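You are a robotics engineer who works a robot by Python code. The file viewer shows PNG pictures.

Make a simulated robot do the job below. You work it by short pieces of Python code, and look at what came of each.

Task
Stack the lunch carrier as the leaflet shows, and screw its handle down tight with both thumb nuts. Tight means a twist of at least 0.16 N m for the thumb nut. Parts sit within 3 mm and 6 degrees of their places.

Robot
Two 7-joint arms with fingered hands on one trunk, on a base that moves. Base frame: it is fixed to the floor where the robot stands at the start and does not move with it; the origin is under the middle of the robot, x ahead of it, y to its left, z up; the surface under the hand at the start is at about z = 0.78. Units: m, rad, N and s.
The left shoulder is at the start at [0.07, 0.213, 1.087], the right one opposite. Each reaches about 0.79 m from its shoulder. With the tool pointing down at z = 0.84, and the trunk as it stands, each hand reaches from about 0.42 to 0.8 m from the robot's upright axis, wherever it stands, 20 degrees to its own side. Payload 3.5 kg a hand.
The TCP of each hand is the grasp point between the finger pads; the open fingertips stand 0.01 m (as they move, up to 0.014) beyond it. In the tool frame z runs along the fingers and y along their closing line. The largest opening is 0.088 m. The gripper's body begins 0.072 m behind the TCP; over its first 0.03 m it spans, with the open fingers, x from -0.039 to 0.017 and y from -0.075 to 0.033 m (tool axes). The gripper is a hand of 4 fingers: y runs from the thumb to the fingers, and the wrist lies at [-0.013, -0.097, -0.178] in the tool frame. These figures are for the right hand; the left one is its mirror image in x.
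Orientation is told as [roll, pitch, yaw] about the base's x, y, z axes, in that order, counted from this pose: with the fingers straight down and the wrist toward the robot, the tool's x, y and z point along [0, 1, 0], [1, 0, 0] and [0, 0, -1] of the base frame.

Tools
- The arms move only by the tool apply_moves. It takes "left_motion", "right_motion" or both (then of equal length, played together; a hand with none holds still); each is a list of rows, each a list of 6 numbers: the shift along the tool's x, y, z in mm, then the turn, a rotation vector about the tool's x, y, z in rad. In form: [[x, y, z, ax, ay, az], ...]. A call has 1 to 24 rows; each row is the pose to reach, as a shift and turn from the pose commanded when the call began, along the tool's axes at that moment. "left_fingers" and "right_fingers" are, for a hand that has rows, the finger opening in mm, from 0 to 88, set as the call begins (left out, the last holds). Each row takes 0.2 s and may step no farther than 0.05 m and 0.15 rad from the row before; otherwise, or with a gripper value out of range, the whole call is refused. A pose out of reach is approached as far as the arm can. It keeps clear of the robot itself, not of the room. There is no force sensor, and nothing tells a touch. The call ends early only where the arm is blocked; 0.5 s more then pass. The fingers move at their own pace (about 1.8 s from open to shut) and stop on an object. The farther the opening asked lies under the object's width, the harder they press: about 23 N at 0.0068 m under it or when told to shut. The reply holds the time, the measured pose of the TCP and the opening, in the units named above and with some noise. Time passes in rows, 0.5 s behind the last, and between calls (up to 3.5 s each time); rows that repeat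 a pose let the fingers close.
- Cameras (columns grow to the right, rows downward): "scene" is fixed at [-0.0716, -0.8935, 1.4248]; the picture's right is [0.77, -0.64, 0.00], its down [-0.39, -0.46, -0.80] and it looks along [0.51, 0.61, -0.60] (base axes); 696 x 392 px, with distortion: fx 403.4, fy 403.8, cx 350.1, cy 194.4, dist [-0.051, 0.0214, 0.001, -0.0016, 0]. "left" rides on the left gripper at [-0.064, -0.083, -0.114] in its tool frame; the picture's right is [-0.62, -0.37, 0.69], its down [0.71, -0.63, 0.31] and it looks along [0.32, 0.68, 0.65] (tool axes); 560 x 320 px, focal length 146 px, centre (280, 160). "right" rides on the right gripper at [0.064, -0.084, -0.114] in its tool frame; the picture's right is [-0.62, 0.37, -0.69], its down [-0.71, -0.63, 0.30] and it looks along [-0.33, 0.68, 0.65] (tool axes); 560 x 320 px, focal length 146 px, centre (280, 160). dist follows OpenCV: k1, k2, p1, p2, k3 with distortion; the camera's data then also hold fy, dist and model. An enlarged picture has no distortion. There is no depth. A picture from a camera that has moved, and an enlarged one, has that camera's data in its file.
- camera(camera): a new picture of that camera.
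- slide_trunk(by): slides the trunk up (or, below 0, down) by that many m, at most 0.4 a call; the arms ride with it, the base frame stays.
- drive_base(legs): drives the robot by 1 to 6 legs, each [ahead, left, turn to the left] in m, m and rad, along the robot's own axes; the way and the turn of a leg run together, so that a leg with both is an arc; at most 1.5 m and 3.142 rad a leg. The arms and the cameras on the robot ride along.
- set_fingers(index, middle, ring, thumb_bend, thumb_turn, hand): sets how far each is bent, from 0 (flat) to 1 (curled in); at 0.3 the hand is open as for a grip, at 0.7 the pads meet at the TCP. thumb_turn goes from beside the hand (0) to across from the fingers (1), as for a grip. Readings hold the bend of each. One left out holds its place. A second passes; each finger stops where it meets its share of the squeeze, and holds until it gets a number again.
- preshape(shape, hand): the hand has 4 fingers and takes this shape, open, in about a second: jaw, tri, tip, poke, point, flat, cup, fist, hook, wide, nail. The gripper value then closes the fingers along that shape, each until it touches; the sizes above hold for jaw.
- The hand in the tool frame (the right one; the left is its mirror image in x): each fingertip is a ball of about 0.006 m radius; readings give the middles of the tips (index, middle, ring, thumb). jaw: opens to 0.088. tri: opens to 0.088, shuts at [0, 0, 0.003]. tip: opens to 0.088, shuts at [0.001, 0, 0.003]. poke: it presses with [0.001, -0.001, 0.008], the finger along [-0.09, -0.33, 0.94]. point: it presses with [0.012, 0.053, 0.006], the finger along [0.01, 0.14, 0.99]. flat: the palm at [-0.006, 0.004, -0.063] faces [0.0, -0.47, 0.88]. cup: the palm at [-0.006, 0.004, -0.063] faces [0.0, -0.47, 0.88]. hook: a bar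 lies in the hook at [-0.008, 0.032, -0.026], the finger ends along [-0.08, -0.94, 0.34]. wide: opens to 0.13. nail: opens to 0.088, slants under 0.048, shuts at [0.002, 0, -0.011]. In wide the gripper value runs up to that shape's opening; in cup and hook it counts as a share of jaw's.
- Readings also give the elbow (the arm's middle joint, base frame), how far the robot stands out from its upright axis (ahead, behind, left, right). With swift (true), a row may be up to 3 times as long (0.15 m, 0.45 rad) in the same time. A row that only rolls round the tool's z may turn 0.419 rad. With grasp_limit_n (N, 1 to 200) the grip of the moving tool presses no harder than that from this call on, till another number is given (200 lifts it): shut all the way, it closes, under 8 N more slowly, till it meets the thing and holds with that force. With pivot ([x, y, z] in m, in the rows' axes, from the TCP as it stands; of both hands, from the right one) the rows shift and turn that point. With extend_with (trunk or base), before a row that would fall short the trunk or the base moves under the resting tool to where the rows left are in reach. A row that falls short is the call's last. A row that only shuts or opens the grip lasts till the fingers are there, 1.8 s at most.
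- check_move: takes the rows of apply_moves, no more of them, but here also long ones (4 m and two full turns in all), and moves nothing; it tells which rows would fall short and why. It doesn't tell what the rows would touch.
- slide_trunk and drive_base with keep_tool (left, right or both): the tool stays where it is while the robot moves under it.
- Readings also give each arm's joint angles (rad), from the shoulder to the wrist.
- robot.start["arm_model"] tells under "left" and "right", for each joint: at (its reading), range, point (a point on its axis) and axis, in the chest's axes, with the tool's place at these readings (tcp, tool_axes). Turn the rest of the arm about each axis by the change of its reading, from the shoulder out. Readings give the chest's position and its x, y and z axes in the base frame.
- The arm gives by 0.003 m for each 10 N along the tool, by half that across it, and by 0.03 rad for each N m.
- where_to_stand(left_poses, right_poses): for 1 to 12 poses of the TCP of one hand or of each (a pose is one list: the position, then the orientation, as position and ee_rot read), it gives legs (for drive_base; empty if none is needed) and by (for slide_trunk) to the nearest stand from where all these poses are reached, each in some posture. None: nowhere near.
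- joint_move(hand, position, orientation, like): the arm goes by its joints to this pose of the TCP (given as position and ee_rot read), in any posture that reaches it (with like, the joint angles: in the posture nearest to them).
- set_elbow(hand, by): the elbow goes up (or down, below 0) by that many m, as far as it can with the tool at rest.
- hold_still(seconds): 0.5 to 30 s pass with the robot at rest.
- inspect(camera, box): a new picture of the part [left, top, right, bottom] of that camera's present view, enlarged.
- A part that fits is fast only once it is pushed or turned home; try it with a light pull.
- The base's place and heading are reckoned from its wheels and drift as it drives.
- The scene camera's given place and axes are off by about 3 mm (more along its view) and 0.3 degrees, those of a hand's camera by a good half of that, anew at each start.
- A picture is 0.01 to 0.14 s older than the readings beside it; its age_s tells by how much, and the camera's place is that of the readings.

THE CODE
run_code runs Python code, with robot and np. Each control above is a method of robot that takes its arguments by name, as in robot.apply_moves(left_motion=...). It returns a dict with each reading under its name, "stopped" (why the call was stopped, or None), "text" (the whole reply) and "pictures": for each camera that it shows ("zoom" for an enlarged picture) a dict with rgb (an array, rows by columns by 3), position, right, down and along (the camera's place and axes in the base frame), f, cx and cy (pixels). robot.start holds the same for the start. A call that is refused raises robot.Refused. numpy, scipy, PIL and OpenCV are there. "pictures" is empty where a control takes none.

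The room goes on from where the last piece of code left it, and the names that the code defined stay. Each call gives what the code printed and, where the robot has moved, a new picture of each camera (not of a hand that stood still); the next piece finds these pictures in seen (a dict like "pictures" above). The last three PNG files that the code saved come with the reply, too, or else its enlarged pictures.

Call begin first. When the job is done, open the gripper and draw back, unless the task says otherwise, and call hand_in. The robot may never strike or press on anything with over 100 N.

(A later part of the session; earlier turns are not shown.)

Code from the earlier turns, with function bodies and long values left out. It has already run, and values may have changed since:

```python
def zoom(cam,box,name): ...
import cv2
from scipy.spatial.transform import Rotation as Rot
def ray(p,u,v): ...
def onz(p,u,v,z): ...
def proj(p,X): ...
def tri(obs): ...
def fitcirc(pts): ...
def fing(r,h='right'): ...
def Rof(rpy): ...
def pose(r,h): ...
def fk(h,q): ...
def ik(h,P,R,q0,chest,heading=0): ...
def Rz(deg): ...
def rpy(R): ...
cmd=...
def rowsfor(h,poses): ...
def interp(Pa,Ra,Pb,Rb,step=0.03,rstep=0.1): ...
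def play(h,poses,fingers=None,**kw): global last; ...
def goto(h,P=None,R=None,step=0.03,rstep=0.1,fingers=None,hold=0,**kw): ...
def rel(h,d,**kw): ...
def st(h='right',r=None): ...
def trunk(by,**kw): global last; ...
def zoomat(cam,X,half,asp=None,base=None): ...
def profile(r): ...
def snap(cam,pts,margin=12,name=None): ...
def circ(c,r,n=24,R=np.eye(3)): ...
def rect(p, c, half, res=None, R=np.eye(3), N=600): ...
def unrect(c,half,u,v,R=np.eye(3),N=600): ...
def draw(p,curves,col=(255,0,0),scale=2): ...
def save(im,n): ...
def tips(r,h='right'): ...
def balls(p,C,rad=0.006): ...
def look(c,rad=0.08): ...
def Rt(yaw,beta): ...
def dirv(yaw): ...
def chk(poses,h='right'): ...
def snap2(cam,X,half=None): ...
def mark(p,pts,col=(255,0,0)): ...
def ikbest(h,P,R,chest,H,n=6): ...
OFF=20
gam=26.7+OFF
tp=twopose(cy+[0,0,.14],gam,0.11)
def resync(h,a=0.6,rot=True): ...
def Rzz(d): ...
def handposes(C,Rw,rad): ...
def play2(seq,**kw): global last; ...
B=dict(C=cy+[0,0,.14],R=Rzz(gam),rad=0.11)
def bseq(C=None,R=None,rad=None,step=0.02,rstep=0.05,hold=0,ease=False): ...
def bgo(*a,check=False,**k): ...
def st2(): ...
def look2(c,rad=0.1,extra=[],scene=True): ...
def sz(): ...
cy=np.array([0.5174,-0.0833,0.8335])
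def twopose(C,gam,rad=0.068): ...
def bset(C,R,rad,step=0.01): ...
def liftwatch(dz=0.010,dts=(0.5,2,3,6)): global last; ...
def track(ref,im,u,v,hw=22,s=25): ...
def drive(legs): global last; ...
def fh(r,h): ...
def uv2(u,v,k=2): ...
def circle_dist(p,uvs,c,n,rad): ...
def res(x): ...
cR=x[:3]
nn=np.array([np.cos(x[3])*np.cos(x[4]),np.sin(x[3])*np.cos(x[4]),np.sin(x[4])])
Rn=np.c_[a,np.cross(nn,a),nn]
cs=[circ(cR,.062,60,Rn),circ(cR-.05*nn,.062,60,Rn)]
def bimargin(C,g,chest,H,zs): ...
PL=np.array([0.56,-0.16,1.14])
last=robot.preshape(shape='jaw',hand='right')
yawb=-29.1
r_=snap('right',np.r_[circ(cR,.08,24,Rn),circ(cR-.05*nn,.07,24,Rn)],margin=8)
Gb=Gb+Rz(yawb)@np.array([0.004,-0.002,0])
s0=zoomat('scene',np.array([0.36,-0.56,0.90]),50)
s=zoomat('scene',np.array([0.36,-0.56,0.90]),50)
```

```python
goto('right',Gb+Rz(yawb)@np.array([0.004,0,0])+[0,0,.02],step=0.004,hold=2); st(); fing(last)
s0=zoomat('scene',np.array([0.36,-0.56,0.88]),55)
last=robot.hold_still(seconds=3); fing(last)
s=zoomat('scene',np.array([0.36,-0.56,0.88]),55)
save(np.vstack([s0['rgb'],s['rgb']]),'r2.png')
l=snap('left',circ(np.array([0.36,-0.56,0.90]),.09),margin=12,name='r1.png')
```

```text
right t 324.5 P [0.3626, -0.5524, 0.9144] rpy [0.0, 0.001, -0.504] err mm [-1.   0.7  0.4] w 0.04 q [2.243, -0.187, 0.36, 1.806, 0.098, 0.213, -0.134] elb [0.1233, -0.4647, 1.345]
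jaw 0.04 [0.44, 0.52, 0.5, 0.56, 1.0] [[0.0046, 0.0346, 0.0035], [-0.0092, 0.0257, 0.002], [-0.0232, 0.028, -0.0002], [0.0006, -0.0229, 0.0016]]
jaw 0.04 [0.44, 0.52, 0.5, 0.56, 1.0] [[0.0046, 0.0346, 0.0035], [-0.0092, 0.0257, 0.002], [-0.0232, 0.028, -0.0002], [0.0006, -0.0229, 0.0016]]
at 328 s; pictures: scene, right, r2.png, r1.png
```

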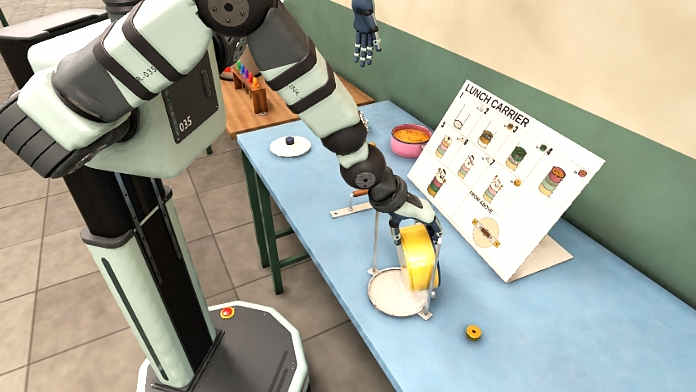

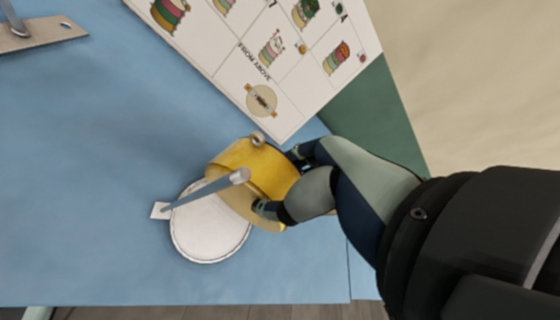

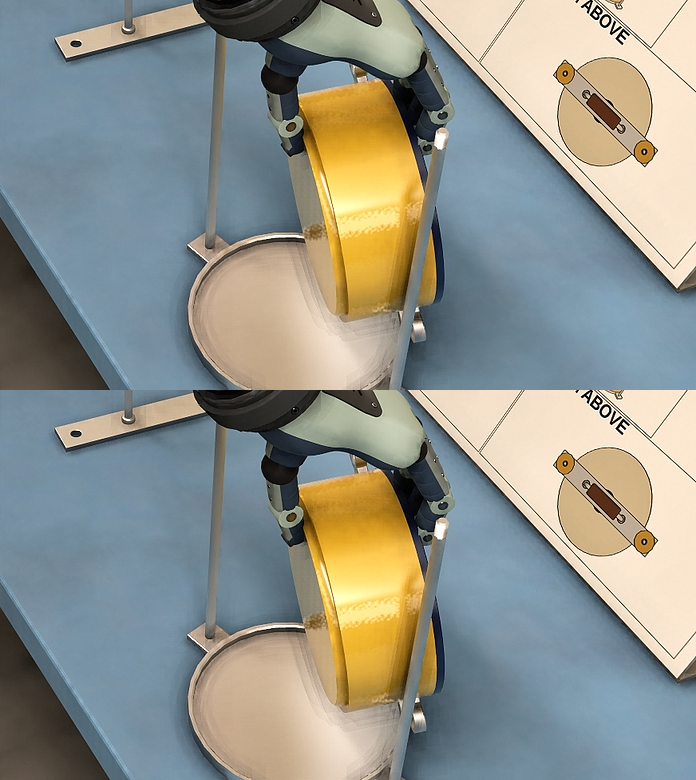

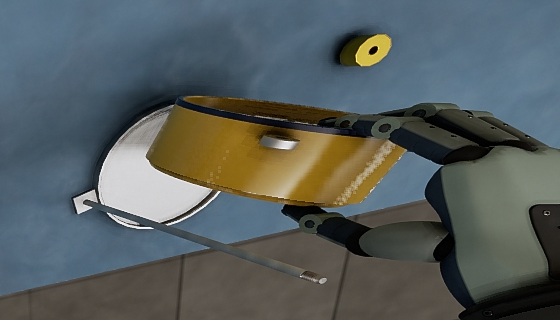

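```python
ys=-25
T0=np.array([0.482,-0.412,0.856])
print(chk([(np.array([0.365,-0.55,1.0]),Rz(yawb)),(np.array([0.47,-0.52,1.0]),Rz(ys)),(T0+[0,0,.11],Rt(ys,10)),(T0+[0,0,.03],Rt(ys,52)),(T0+[0,0,-.03],Rt(ys,52))]))
goto('right',[0.367,-0.55,1.0],step=0.015)
goto('right',[0.47,-0.52,1.0],Rz(ys),step=0.02)
goto('right',T0+[0,0,.11],Rt(ys,10),step=0.02,rstep=0.05)
goto('right',T0+[0,0,.03],Rt(ys,52),step=0.01,rstep=0.05,hold=2); st(); fing(last)
cS=np.array([0.50,-0.42,0.83])
s=zoomat('scene',cS-0.04*dirv(ys),50); save(s['rgb'],'r2.png')
l=snap('left',circ(cS-0.03*dirv(ys),.12),margin=12,name='r1.png')
```

```text
right hand would fall short: row 4 (row 4: joint 2 at its end (1 is at the shoulder); short by 0.003 m and 0.035 rad; another posture of the arm reaches the last pose; with extend_with the robot looks for a place from which the rows are in reach)
right t 337.7 P [0.4834, -0.4097, 0.8853] rpy [0.004, -0.897, -0.443] err mm [ 1.4  2.3 -0.7] w 0.039 q [1.555, -0.415, 0.363, 1.532, -0.796, 1.464, -1.162] elb [0.1907, -0.4443, 1.1562]
jaw 0.039 [0.44, 0.52, 0.5, 0.55, 1.0] [[0.0058, 0.0338, 0.0045], [-0.0082, 0.0262, 0.0032], [-0.0225, 0.0275, -0.0003], [0.0009, -0.0231, 0.003]]
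at 338 s; pictures: scene, right, r2.png, r1.png
```

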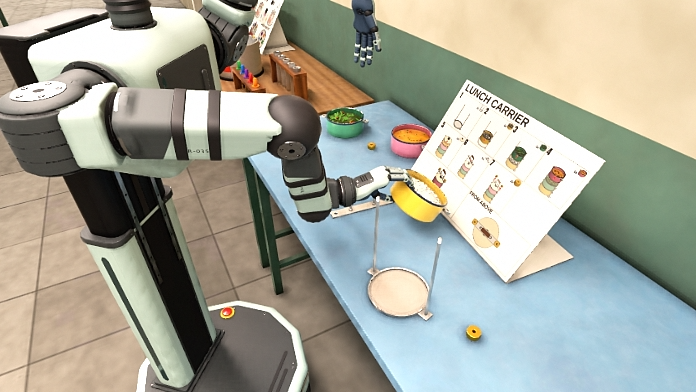

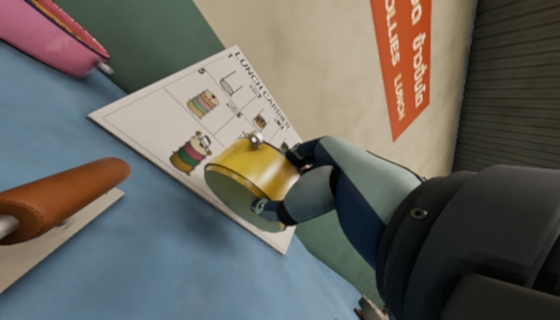

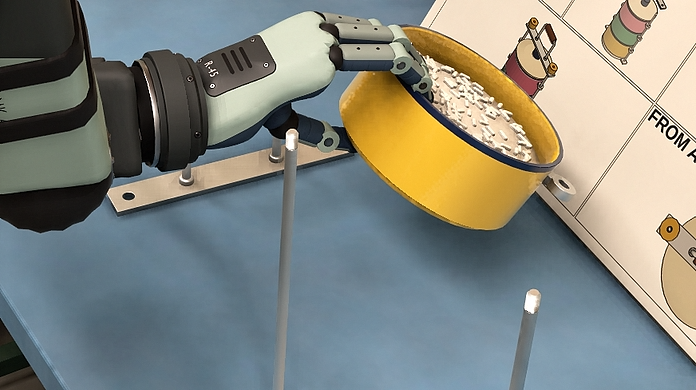

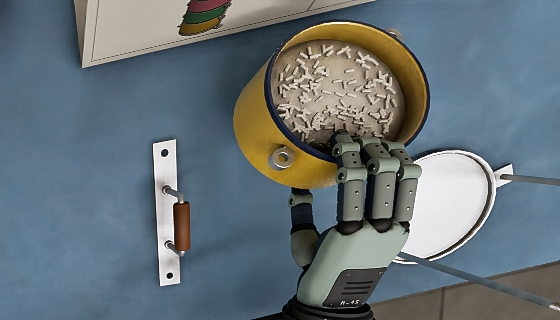

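```python
for yw in (-25,-32):
  for d in ([0,0,0],[-0.01,-0.015,0]):
    T=T0+d
    print(yw,d,chk([(T+[0,0,.02],Rt(yw,52)),(T,Rt(yw,52)),(T+[0,0,-.03],Rt(yw,52)),(T+[0,0,-.03]-0.03*dirv(yw),Rt(yw,35))]))
```

```text
-25 [0, 0, 0] every row is in reach
-25 [-0.01, -0.015, 0] every row is in reach
-32 [0, 0, 0] every row is in reach
-32 [-0.01, -0.015, 0] every row is in reach
at 338 s; pictures: scene
```

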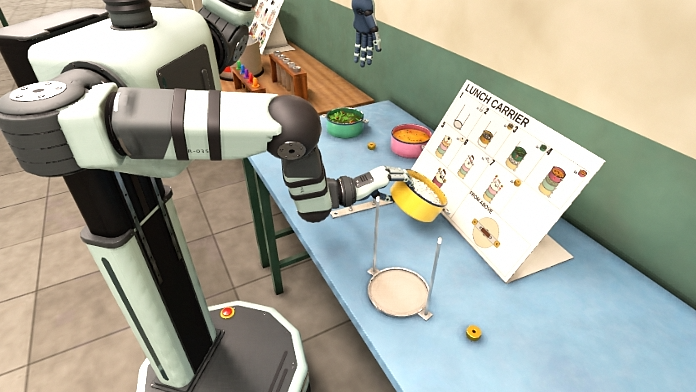

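```python
T0=T0+[-0.003,-0.004,0]
goto('right',T0+[0,0,.001],Rt(ys,52),step=0.005,hold=1); st()
s0=zoomat('scene',cS-0.03*dirv(ys)-[0,0,.01],40)
goto('right',T0+0.008*dirv(ys)+[0,0,-.002],Rt(ys,52),step=0.002,fingers=88,hold=4); st(); fing(last)
s=zoomat('scene',cS-0.03*dirv(ys)-[0,0,.01],40); save(np.vstack([s0['rgb'],s['rgb']]),'r2.png')
```

```text
right t 339.6 P [0.479, -0.4161, 0.8562] rpy [0.004, -0.897, -0.443] err mm [ 0.  -0.1 -0.8] w 0.0391 q [1.435, -0.414, 0.288, 1.417, -0.929, 1.429, -1.265] elb [0.1832, -0.4414, 1.1242]
right t 341.8 P [0.4862, -0.4193, 0.8531] rpy [0.003, -0.907, -0.444] err mm [-0.1  0.1 -0.9] w 0.0829 q [1.412, -0.396, 0.312, 1.374, -0.895, 1.391, -1.262] elb [0.1785, -0.4436, 1.1136]
jaw 0.0829 [0.3, 0.3, 0.3, 0.34, 0.97] [[0.0062, 0.0488, 0.0021], [-0.0087, 0.0497, 0.0046], [-0.0235, 0.0498, -0.0003], [-0.0002, -0.0509, 0.0017]]
at 342 s; pictures: scene, right, r2.png
```

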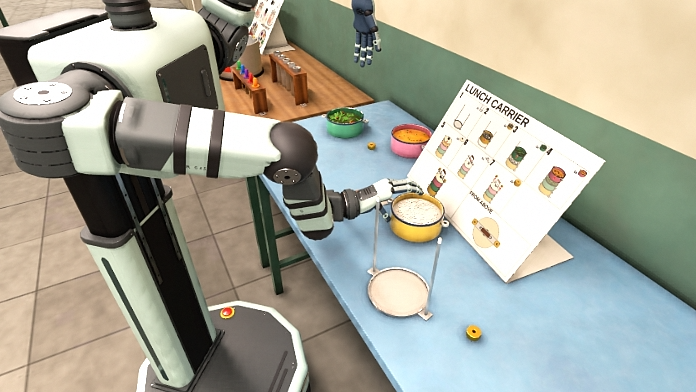

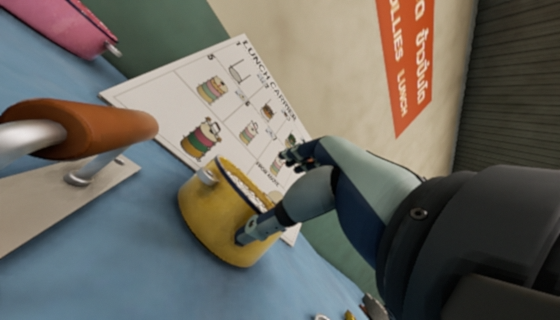

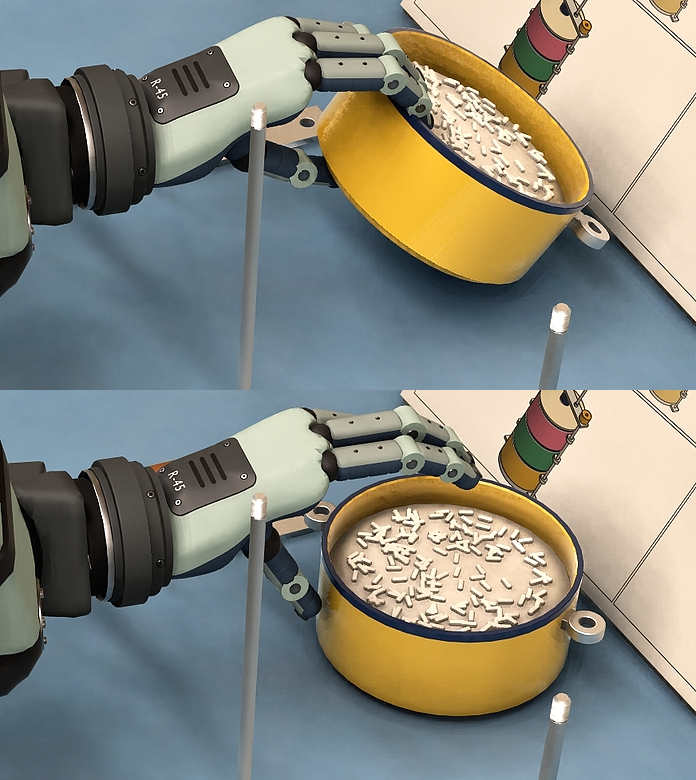

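```python
goto('right',cmd['right'][0]-0.01*dirv(ys)+[0,0,.03],Rt(ys,48),step=0.01,rstep=0.04)
goto('right',[0.48,-0.43,0.98],Rt(ys,20),step=0.02,rstep=0.07)
goto('right',[0.47,-0.44,1.10],Rt(-54,0),step=0.02,rstep=0.08); st(); resync('right')
last=robot.preshape(shape='flat',hand='right')
cy=np.array([0.505,-0.435,0.8335]); gam=36
tp=handposes(cy+[0,0,.22],Rzz(gam),0.10)
print(chk([tp['right']]),chk([tp['left']],'left'))
goto('right',*tp['right'],step=0.02,rstep=0.09); st(); resync('right')
goto('left',*tp['left'],step=0.03,rstep=0.09,hold=2); st('left'); resync('left')
B.update(C=cy+[0,0,.22],R=Rzz(gam),rad=0.10)
bgo(cy+[0,0,.07],rad=0.09,check=True,hold=3); st2()
def top2(c,half=.1,name='r1.png'):
    o={cam:snap(cam,circ(c,half),margin=3) for cam in ('left','right')}
    save(np.hstack([rect(o['left'],c,half),rect(o['right'],c,half)]),name); return o
o=top2(cy)
```

```text
!! None 0.007703246069028343 time: 349.0
left_position: [0.5594, -0.1644, 1.1362]
left_ee_rot: [0.008, 1.012, 0.4]
left_width: 0.0
left_shape: flat
left_bend: [0.0, 0.01, 0.01, 0.71, 0.0]
left_fingertips: [[-0.0105, 0.0811, -0.0209], [0.009, 0.0889, -0.016], [0.0264, 0.0819, -0.0208], [-0.0335, 0.0472, -0.0398]]
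left_joint angles: [2.688, 0.171, -1.112, 1.772, -1.171, -1.143, 1.239]
left_elbow: [0.4142, -0.1204, 1.4377]
right_position: [0.4701, -0.4398, 1.0923]
right_ee_rot: [0.007, -0.017, -0.913]
right_width: 0.0826
right_shape: jaw
right_bend: [0.3, 0.3, 0.3, 0.35, 0.97]
right_fingertips: [[0.0062, 0.0488, 0.0021], [-0.0087, 0.0497, 0.0046], [-0.0235, 0.0498, -0.0003], [0.0001, -0.0511, 0.0012]]
right_joint angles: [2.18, -0.328, 1.37, 1.208, 1.358, -0.017, -0.044]
right_elbow: [0.1587, -0.4157, 1.3377]
right hand out of reach, approached as far as the arm can: row 8 (row 8: the arm would meet the robot's body; short by 0.007 m and 0.035 rad)
right joints allow a turn about the tool's z of: [0.0, -2.269]
trunk travel left (down, up): [-0.749, 0.091]
robot x, y, heading: [0.0565, -0.1236, -0.942]
stands out: [0.56, 0.265, 0.534, 0.278]
chest position: [0.0635, -0.124, 1.1872]
chest axes: [[0.5897, -0.8076, -0.0028], [0.8076, 0.5897, -0.002], [0.0032, -0.0011, 1.0]]
Traceback (most recent call last):
  File "code59", line 3, in <module>
    goto('right',[0.47,-0.44,1.10],Rt(-54,0),step=0.02,rstep=0.08); st(); resync('right')
    ~~~~^^^^^^^^^^^^^^^^^^^^^^^^^^^^^^^^^^^^^^^^^^^^^^^^^^^^^^^^^^
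  File "code11", line 43, in goto
    return play(h,interp(*cmd[h],P,R,step,rstep)+[(P,R)]*hold,fingers,**kw)
  File "code11", line 38, in play
    print('!!',last['stopped'],e,last['text']); cmd[h]=[P,R]; raise RuntimeError('move fell short')
                                                              ^^^^^^^^^^^^^^^^^^^^^^^^^^^^^^^^^^^^^
RuntimeError: move fell short
at 349 s; pictures: scene, right
```

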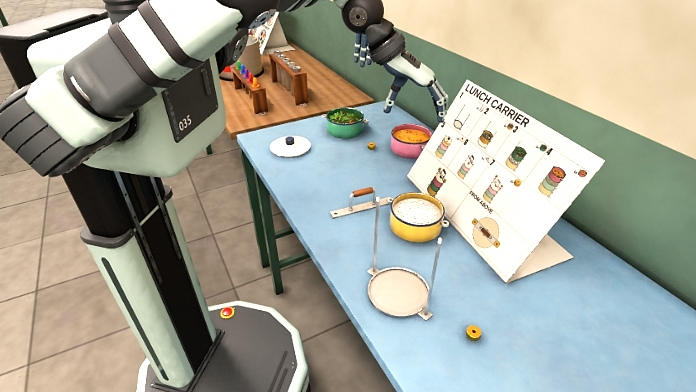

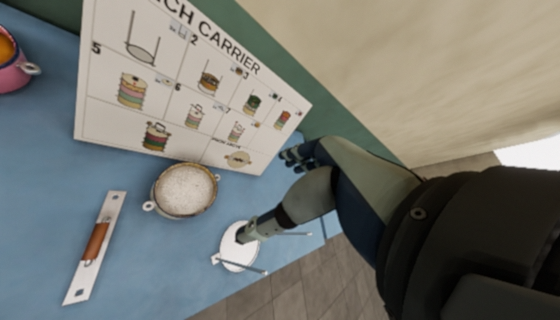

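```python
cy=np.array([0.505,-0.435,0.8335]); gam=36
tp=handposes(cy+[0,0,.22],Rzz(gam),0.10)
print(tp['right'][0],tp['left'][0])
print(chk([tp['right']]))
print(chk([(np.array([0.40,-0.50,1.10]),Rt(-50,-20)),tp['right']]))
print(chk([(np.array([0.40,-0.50,1.10]),Rt(-45,-50)),tp['right']]))
print(chk([tp['left']],'left'))
```

```text
[ 0.4769 -0.4669  1.0991] [ 0.544  -0.4181  1.0991]
right hand would fall short: row 1 (row 1: the arm would meet the robot's body; short by 0.023 m and 1.536 rad; another posture of the arm reaches the last pose; with extend_with the robot looks for a place from which the rows are in reach)
every row is in reach
right hand would fall short: row 1, 2 (row 1: the arm would meet the robot's body; short by 0.067 m and 0.646 rad; another posture of the arm reaches the last pose; with extend_with the robot looks for a place from which the rows are in reach)
every row is in reach
at 349 s; pictures: scene
```

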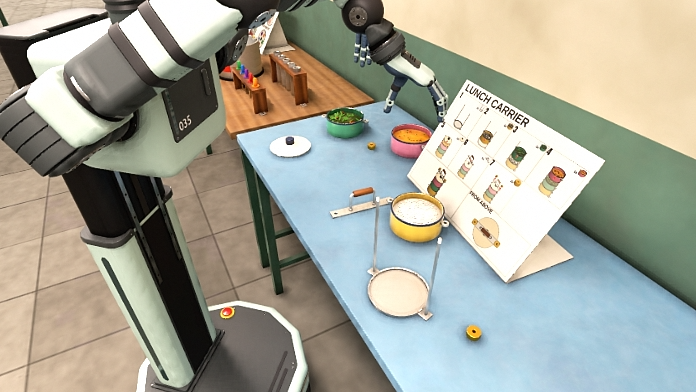

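```python
goto('right',[0.40,-0.50,1.10],Rt(-50,-20),step=0.02,rstep=0.08)
goto('right',*tp['right'],step=0.02,rstep=0.09,hold=1); st(); resync('right')
last=robot.preshape(shape='flat',hand='right')
goto('left',*tp['left'],step=0.03,rstep=0.09,hold=4); st('left'); resync('left')
B.update(C=cy+[0,0,.22],R=Rzz(gam),rad=0.10)
bgo(cy+[0,0,.07],rad=0.088,check=True,hold=3); st2(); fing(last)
def top2(c,half=.1,name='r1.png'):
    o={cam:snap(cam,circ(c,half),margin=3) for cam in ('left','right')}
    save(np.hstack([rect(o['left'],c,half),rect(o['right'],c,half)]),name); return o
o=top2(cy)
```

```text
right t 355.1 P [0.4782, -0.4674, 1.0987] rpy [0.003, 1.042, -2.509] err mm [ 1.3 -0.5 -0.4] w 0.0826 q [2.005, -0.077, 1.403, 1.014, 1.215, -0.632, 1.265] elb [0.1274, -0.4888, 1.3043]
left t 358.8 P [0.5415, -0.4167, 1.1007] rpy [0.005, 1.047, 0.63] err mm [-2.5  1.4  1.6] w 0.0 q [2.482, 0.15, -0.398, 1.468, -0.958, -0.955, 1.967] elb [0.4356, -0.1831, 1.398]
left t 361.1 P [0.5347, -0.4261, 0.9491] rpy [0.002, 1.045, 0.629] err mm [ 0.4 -0.9  0. ] w 0.0 q [2.155, 0.089, -0.41, 1.518, -0.855, -0.606, 1.772] elb [0.4559, -0.241, 1.3241]
right t 361.1 P [0.4883, -0.459, 0.9502] rpy [-0.003, 1.05, -2.514] err mm [1.7 0.9 1.1] w 0.0001 q [1.703, -0.068, 1.323, 1.093, 1.002, -0.372, 1.288] elb [0.1384, -0.5115, 1.2171]
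flat 0.0001 [0.0, 0.01, 0.0, 0.7, 0.0] [[0.01, 0.0816, -0.0207], [-0.0089, 0.0891, -0.0158], [-0.0268, 0.0816, -0.02], [0.034, 0.0476, -0.0399]]
at 361 s; pictures: scene, right, left, r1.png
```

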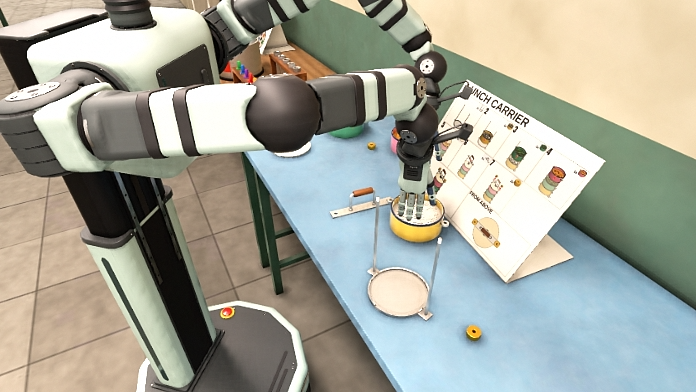

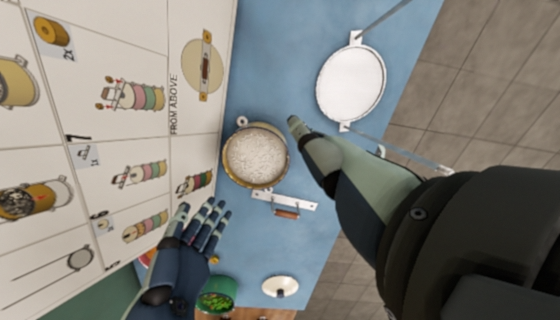

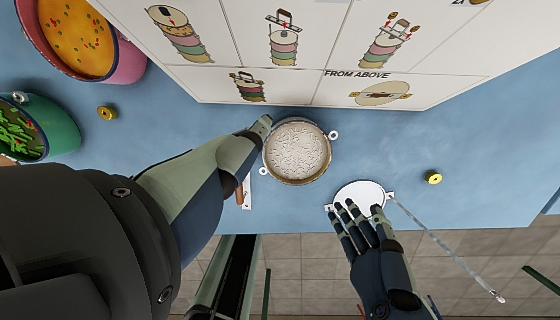

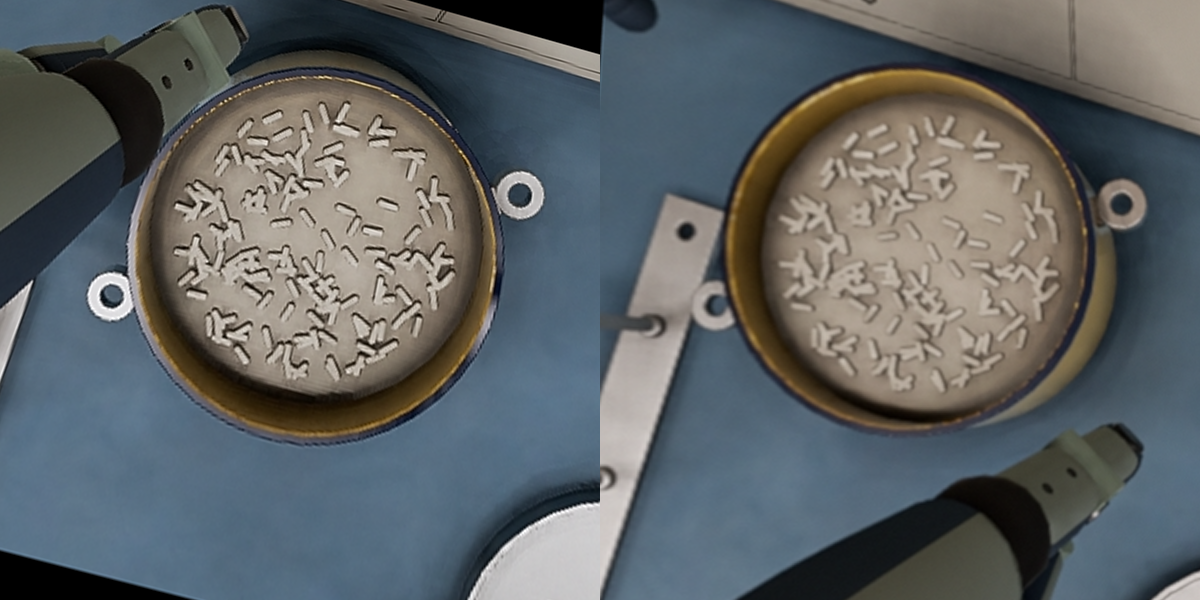

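```python
cy=np.array([0.5207,-0.4393,0.8335]); gam=34
def grip2(c,gam,rad=0.056):
    bgo(c+[0,0,.04],Rzz(gam),rad=0.080,step=0.015,check=True)
    bgo(c,step=0.01,check=True,hold=1)
    for h in cmd: resync(h,0.5,rot=False)
    bset(c,Rzz(gam),0.072)
    bgo(rad=rad,step=0.002,hold=1); st2()
    bgo(c+[0,0,.012],step=0.004,hold=2); st2(); print(fh(last,'left'),fh(last,'right'))
grip2(cy,gam)
o=top2(B['C'])
s=zoomat('scene',cy,33); save(s['rgb'],'r2.png')
```

```text
left t 366.4 P [0.5298, -0.4463, 0.8798] rpy [-0.002, 1.028, 0.6] err mm [6.  2.1 0.7] w 0.0 q [1.948, 0.068, -0.358, 1.368, -0.81, -0.529, 1.777] elb [0.4636, -0.266, 1.2714]
right t 366.4 P [0.5254, -0.4497, 0.8792] rpy [0.005, 1.029, -2.549] err mm [-2.6 -4.1  0.1] w 0.0001 q [1.555, -0.309, 1.157, 0.714, 0.902, -0.436, 1.248] elb [0.1813, -0.4603, 1.1718]
left t 367.9 P [0.53, -0.447, 0.8902] rpy [-0.004, 1.03, 0.595] err mm [ 6.2  1.4 -0.9] w 0.0 q [1.981, 0.066, -0.36, 1.389, -0.817, -0.539, 1.778] elb [0.4623, -0.2668, 1.2807]
right t 367.9 P [0.5259, -0.449, 0.89] rpy [0.002, 1.034, -2.546] err mm [-2.1 -3.4 -1.1] w 0.0806 q [1.58, -0.298, 1.176, 0.738, 0.913, -0.438, 1.255] elb [0.1821, -0.4616, 1.1803]
[59.9 63.1 61.9] [60.9 62.  59.2]
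at 368 s; pictures: scene, right, left, r1.png, r2.png
```

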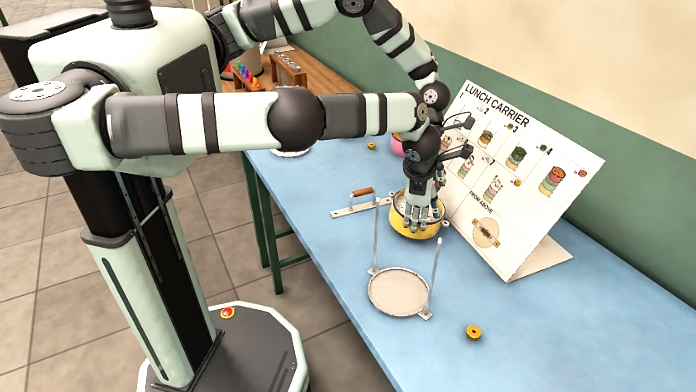

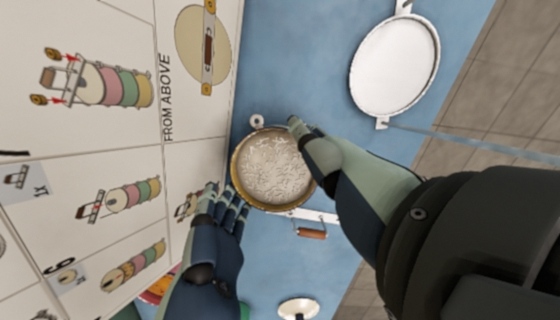

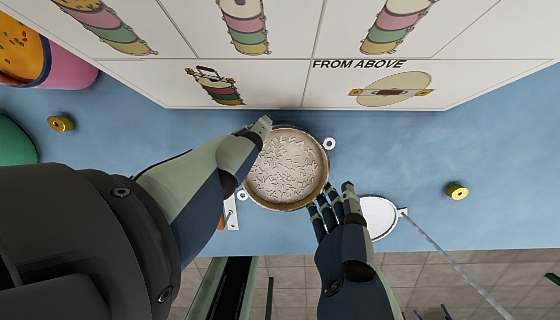

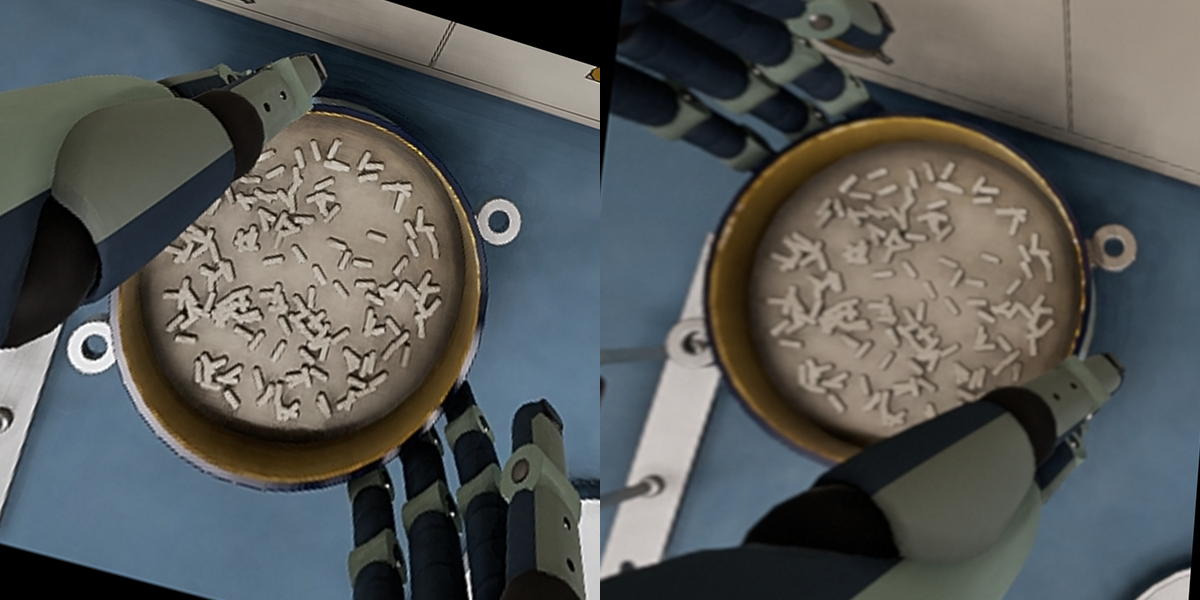

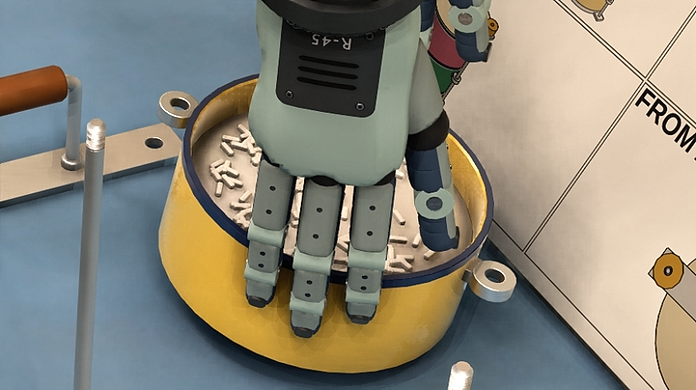

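```python
from scipy import ndimage
def findring(p,c,radii=(0.00375,0.00875),search=0.007,half=0.02,N=200,wts=(1.5,1)):
    im=rect(p,c,half,N=N); g=cv2.GaussianBlur(im.astype(np.float32).mean(2),(0,0),1.2)
    gy,gx=np.gradient(g); mag=np.hypot(gx,gy); k=1/(mag+np.percentile(mag,85)+1e-3); gx*=k; gy*=k
    res=2*half/N; a=np.arange(48)*2*np.pi/48; best=(-1,)
    s=np.arange(-search,search,res/1.0)/res+(N-1)/2; U,V=np.meshgrid(s,s)
    for sc in (0.94,0.97,1.0,1.03,1.06):
        tot=0
        for r,w in zip(radii,wts):
            x=U[...,None]+r*sc/res*np.cos(a); y=V[...,None]+r*sc/res*np.sin(a)
            rg=ndimage.map_coordinates(gx,[y,x],order=1)*np.cos(a)+ndimage.map_coordinates(gy,[y,x],order=1)*np.sin(a)
            tot=tot+w*np.abs(rg).mean(-1)
        i=np.unravel_index(tot.argmax(),tot.shape)
        if tot[i]>best[0]: best=(tot[i],U[i],V[i],sc)
    X=unrect(c,half,best[1],best[2],N=N)
    im=cv2.resize(im,None,fx=2,fy=2,interpolation=cv2.INTER_CUBIC)
    for r in radii: cv2.circle(im,(int((best[1]*2+.5)*16),int((best[2]*2+.5)*16)),int(r*best[3]/res*2*16),(255,0,0),1,cv2.LINE_AA,4)
    return X,im
def lugpred():
    d=B['R']@dirv(90-OFF)*0.072
    return B['C']+d-[0,0,.006],B['C']-d-[0,0,.006]
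def lugs(show=None,pred=None):
    A0,B0=pred or lugpred(); out=[]; ims=[]
    ps={cam:snap(cam,np.r_[circ(A0,.022),circ(B0,.022)],margin=1) for cam in ('left','right')}
    for c in (A0,B0):
        obs=[]
        for cam in ps:
            X,im=findring(ps[cam],c); ims.append(im); obs.append((ps[cam],*proj(ps[cam],X)[0]))
        out.append(tri(obs)[0])
    d=out[0]-out[1]
    print('t',last['time'],'A',out[0],'B',out[1],'len %.4f yaw %.2f A-B dz %.1f'%(np.linalg.norm(d),np.degrees(np.arctan2(d[1],d[0]))-90,d[2]*1000))
    if show: save(np.vstack([np.hstack(ims[:2]),np.hstack(ims[2:])]),show)
    return out
L=lugs('r1.png')
bgo(B['C']+[0,0,.008],step=0.004)
for i in range(3):
    last=robot.hold_still(seconds=1); L=lugs()
bgo(R=Rot.from_rotvec(-np.radians(5)*dirv(gam)).as_matrix()@B['R'],rstep=0.02)
for i in range(3):
    last=robot.hold_still(seconds=1); L=lugs('r2.png')
print(fh(last,'left'),fh(last,'right'))
```

```text
t 367.9 A [ 0.506  -0.3719  0.8476] B [ 0.5405 -0.5087  0.8288] len 0.1423 yaw 14.16 A-B dz 18.7
t 369.9 A [ 0.5063 -0.3727  0.856 ] B [ 0.5408 -0.5091  0.8369] len 0.1420 yaw 14.15 A-B dz 19.2
t 370.9 A [ 0.5088 -0.3728  0.8579] B [ 0.5411 -0.5084  0.8363] len 0.1411 yaw 13.38 A-B dz 21.6
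t 372.3 A [ 0.5068 -0.3731  0.858 ] B [ 0.5413 -0.5087  0.8372] len 0.1415 yaw 14.30 A-B dz 20.8
t 374.8 A [ 0.5052 -0.3719  0.8492] B [ 0.5407 -0.5092  0.8405] len 0.1421 yaw 14.47 A-B dz 8.7
t 375.8 A [ 0.5052 -0.3724  0.8507] B [ 0.5399 -0.5101  0.8382] len 0.1425 yaw 14.12 A-B dz 12.5
t 376.8 A [ 0.5059 -0.3725  0.8502] B [ 0.54   -0.5096  0.8389] len 0.1418 yaw 13.99 A-B dz 11.3
[58.8 59.3 58.4] [58.9 58.8 57.4]
at 377 s; pictures: scene, right, left, r1.png, r2.png
```

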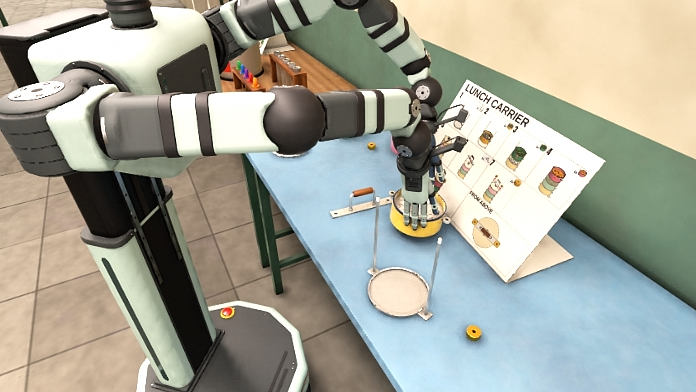

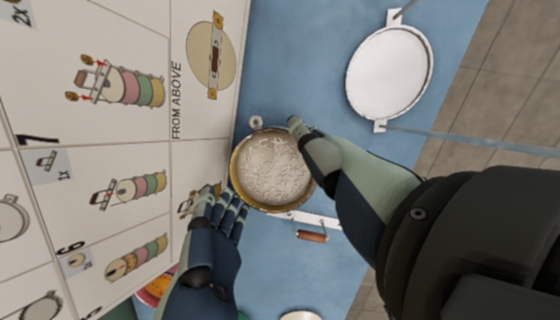

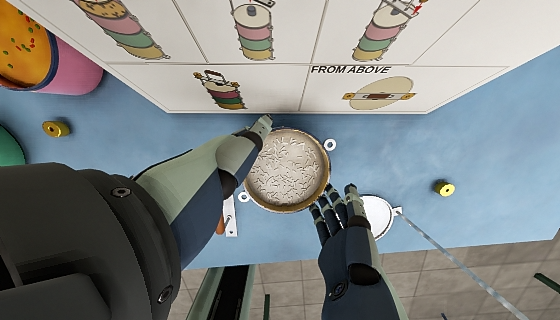

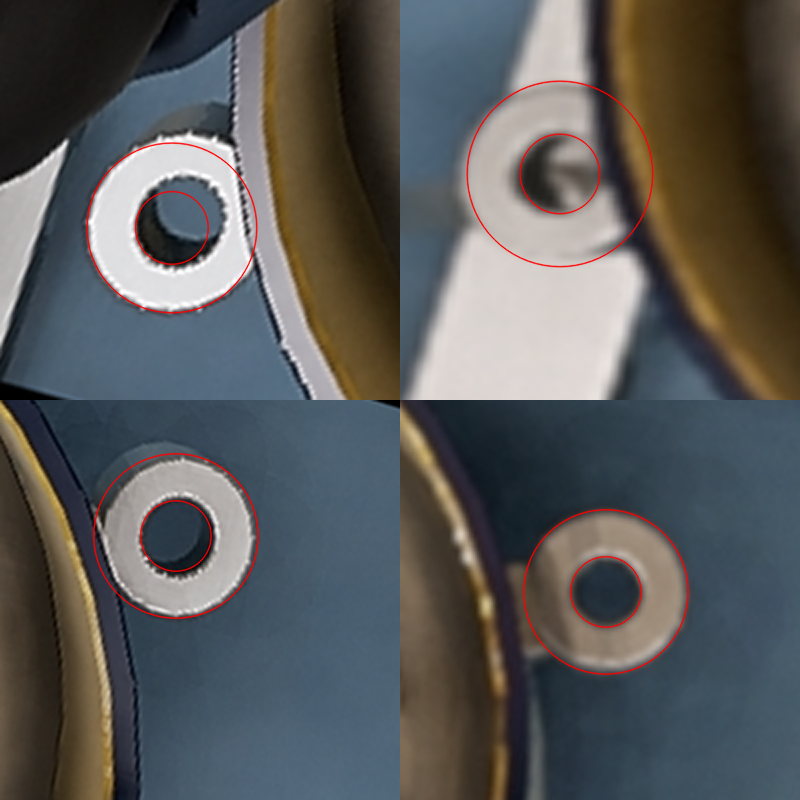

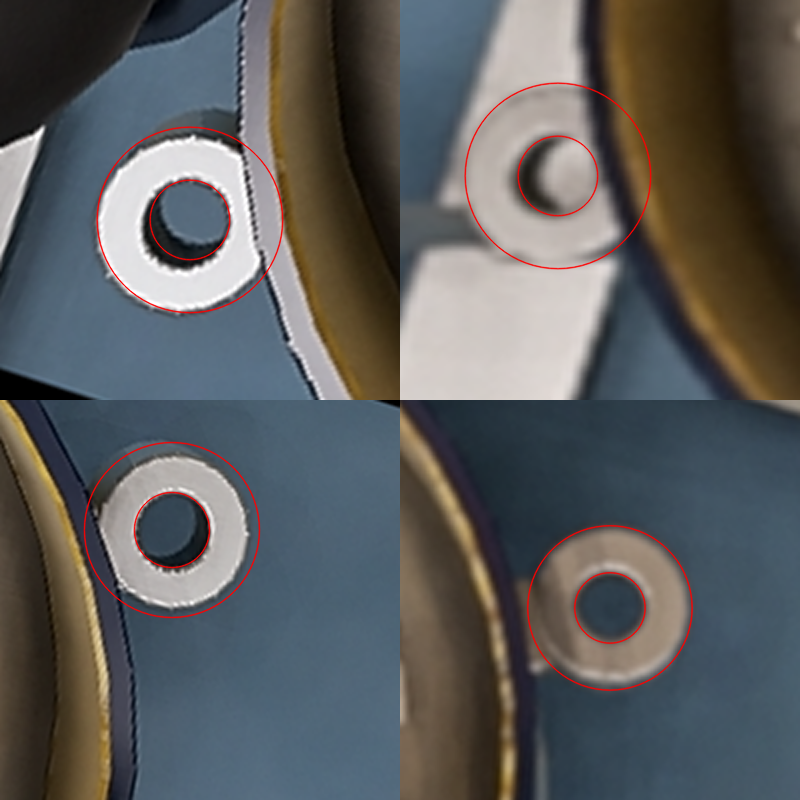

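```python
findring.__defaults__=((0.004,0.00825),0.007,0.02,200,(1.5,1))
def setloc(L): B['L']=[B['R'].T@(x-B['C']) for x in L]
def lugpred(): return [B['C']+B['R']@x for x in B['L']]
setloc(L); st2()
bgo(R=Rot.from_rotvec(-np.radians(4.5)*dirv(gam)).as_matrix()@B['R'],rstep=0.02,hold=2)
L=lugs(); setloc(L)
bgo(B['C']+[-0.02,0,.06],step=0.015,ease=True)
bgo([0.48,-0.45,1.06],step=0.02,ease=True,check=True)
FA=np.array([0.3431,-0.4872,0.981]); FB=np.array([0.3448,-0.6305,0.981])
def aim(FA,FB,dx=0,dz=0,level=False):
    # hand pose that puts the lugs' middle at the rods' middle (+dx across, +dz up), lug line along the rod line
    LA,LB=lugpred(); d=LA-LB; f=FA-FB
    Rr=Rot.from_euler('z',np.arctan2(f[1],f[0])-np.arctan2(d[1],d[0])).as_matrix()
    if level:
        ax=np.cross(d,[0,0,1]); ax/=np.linalg.norm(ax); Rr=Rr@Rot.from_rotvec(-ax*np.arcsin(d[2]/np.linalg.norm(d))).as_matrix()
    n=np.array([f[1],-f[0],0]); n/=np.linalg.norm(n)
    return (FA+FB)/2+n*dx+[0,0,dz]-Rr@((LA+LB)/2-B['C']),Rr@B['R']
C,R=aim(FA,FB,dx=-0.02,dz=0.066)
bgo(C,R,step=0.02,rstep=0.04,ease=True,check=True,hold=2); st2(); print(fh(last,'left'),fh(last,'right'))
L=lugs('r1.png'); setloc(L)
o=top2((FA+FB)/2,half=0.11,name='r2.png')
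```

```text
left t 376.8 P [0.5288, -0.4422, 0.8983] rpy [-0.173, 1.018, 0.446] err mm [ 7.2  2.9 -1.4] w 0.0 q [2.037, 0.038, -0.394, 1.51, -0.806, -0.414, 1.689] elb [0.4526, -0.2631, 1.2951]
right t 376.8 P [0.5213, -0.4468, 0.8984] rpy [0.157, 1.019, -2.416] err mm [-4.4 -4.5 -1.3] w 0.0808 q [1.607, -0.225, 1.23, 0.927, 0.909, -0.271, 1.302] elb [0.1681, -0.4792, 1.1871]
t 378.9 A [ 0.5041 -0.3724  0.844 ] B [ 0.5413 -0.5099  0.847 ] len 0.1425 yaw 15.18 A-B dz -3.0
left t 388.0 P [0.3275, -0.5582, 1.1021] rpy [-0.31, 1.002, 0.085] err mm [6.8 1.  0.6] w 0.0 q [2.538, -0.25, 0.037, 1.515, -0.785, -0.693, 2.049] elb [0.3221, -0.2494, 1.4052]
right t 388.0 P [0.3188, -0.5609, 1.0991] rpy [0.298, 0.999, -2.548] err mm [-6.6 -3.4 -2.4] w 0.0808 q [2.07, 0.578, 1.459, 1.84, 1.229, -0.279, 1.63] elb [-0.0447, -0.575, 1.3109]
[57.4 58.6 58.4] [57.3 58.3 59.7]
t 388.0 A [ 0.323  -0.4874  1.0416] B [ 0.3226 -0.6298  1.0493] len 0.1426 yaw -0.17 A-B dz -7.7
at 388 s; pictures: scene, right, left, r1.png, r2.png
```

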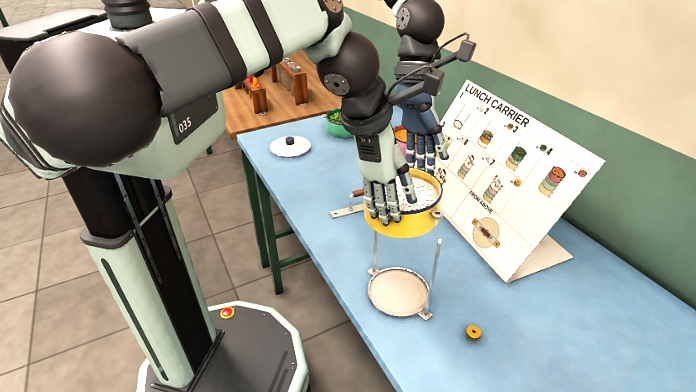

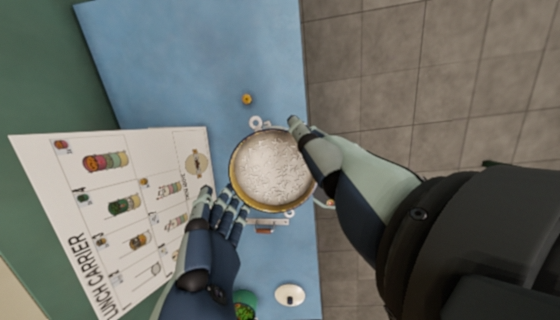

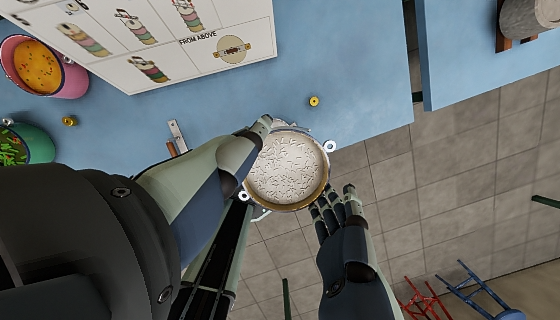

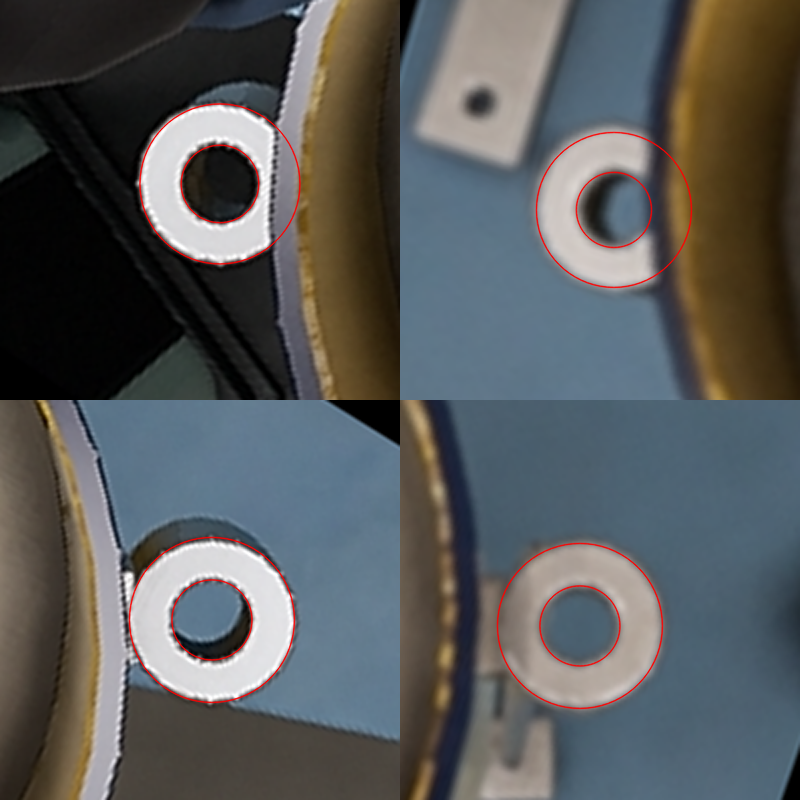

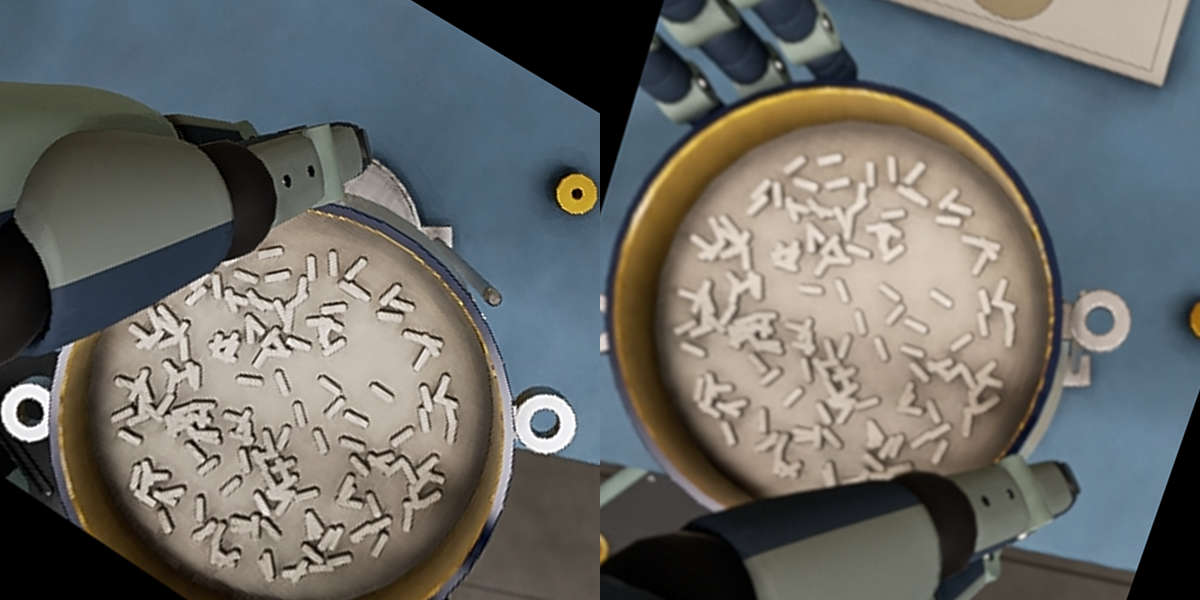

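```python
C,R=aim(FA,FB,dx=-0.02,dz=0.03,level=True)
bgo(C,R,step=0.012,rstep=0.03,check=True)
C,R=aim(FA,FB,dx=-0.02,dz=0.0)
bgo(C,R,step=0.008,hold=3); st2()
L=lugs(); setloc(L)
def tipview(name='r1.png',half=0.025,off=-0.01,N=500):
    ps={cam:snap(cam,np.r_[circ(FA+[off,0,0],half*1.1),circ(FB+[off,0,0],half*1.1)],margin=1) for cam in ('left','right')}
    rows=[]
    for c in (FA,FB):
        ims=[]
        for cam in ('left','right'):
            cc=c+[off,0,0]; p=zoomat(cam,cc,27); ps[cam,tuple(c)]=p; im=rect(p,cc,half,N=N)
            for k in range(0,N,50):
                im[k,:6]=(255,0,0); im[:6,k]=(255,0,0)
            ims.append(im)
        rows.append(np.hstack(ims))
    save(np.vstack(rows),name); return ps
ps=tipview()
s=zoomat('scene',(FA+FB)/2,45); save(s['rgb'],'r2.png')
```

```text
left t 391.2 P [0.3262, -0.5641, 1.0383] rpy [-0.217, 0.99, 0.174] err mm [ 4.4 -1.3  1.3] w 0.0 q [2.409, -0.253, 0.091, 1.518, -0.623, -0.646, 1.955] elb [0.3344, -0.2694, 1.3784]
right t 391.2 P [0.3189, -0.5649, 1.0333] rpy [0.218, 1.028, -2.607] err mm [-7.7 -3.9 -3.7] w 0.0 q [1.934, 0.613, 1.393, 1.861, 1.112, -0.185, 1.587] elb [-0.047, -0.589, 1.2737]
t 391.2 A [ 0.3213 -0.4882  0.9759] B [ 0.321  -0.6319  0.9818] len 0.1438 yaw -0.14 A-B dz -5.9
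at 391 s; pictures: scene, right, left, r1.png, r2.png
```

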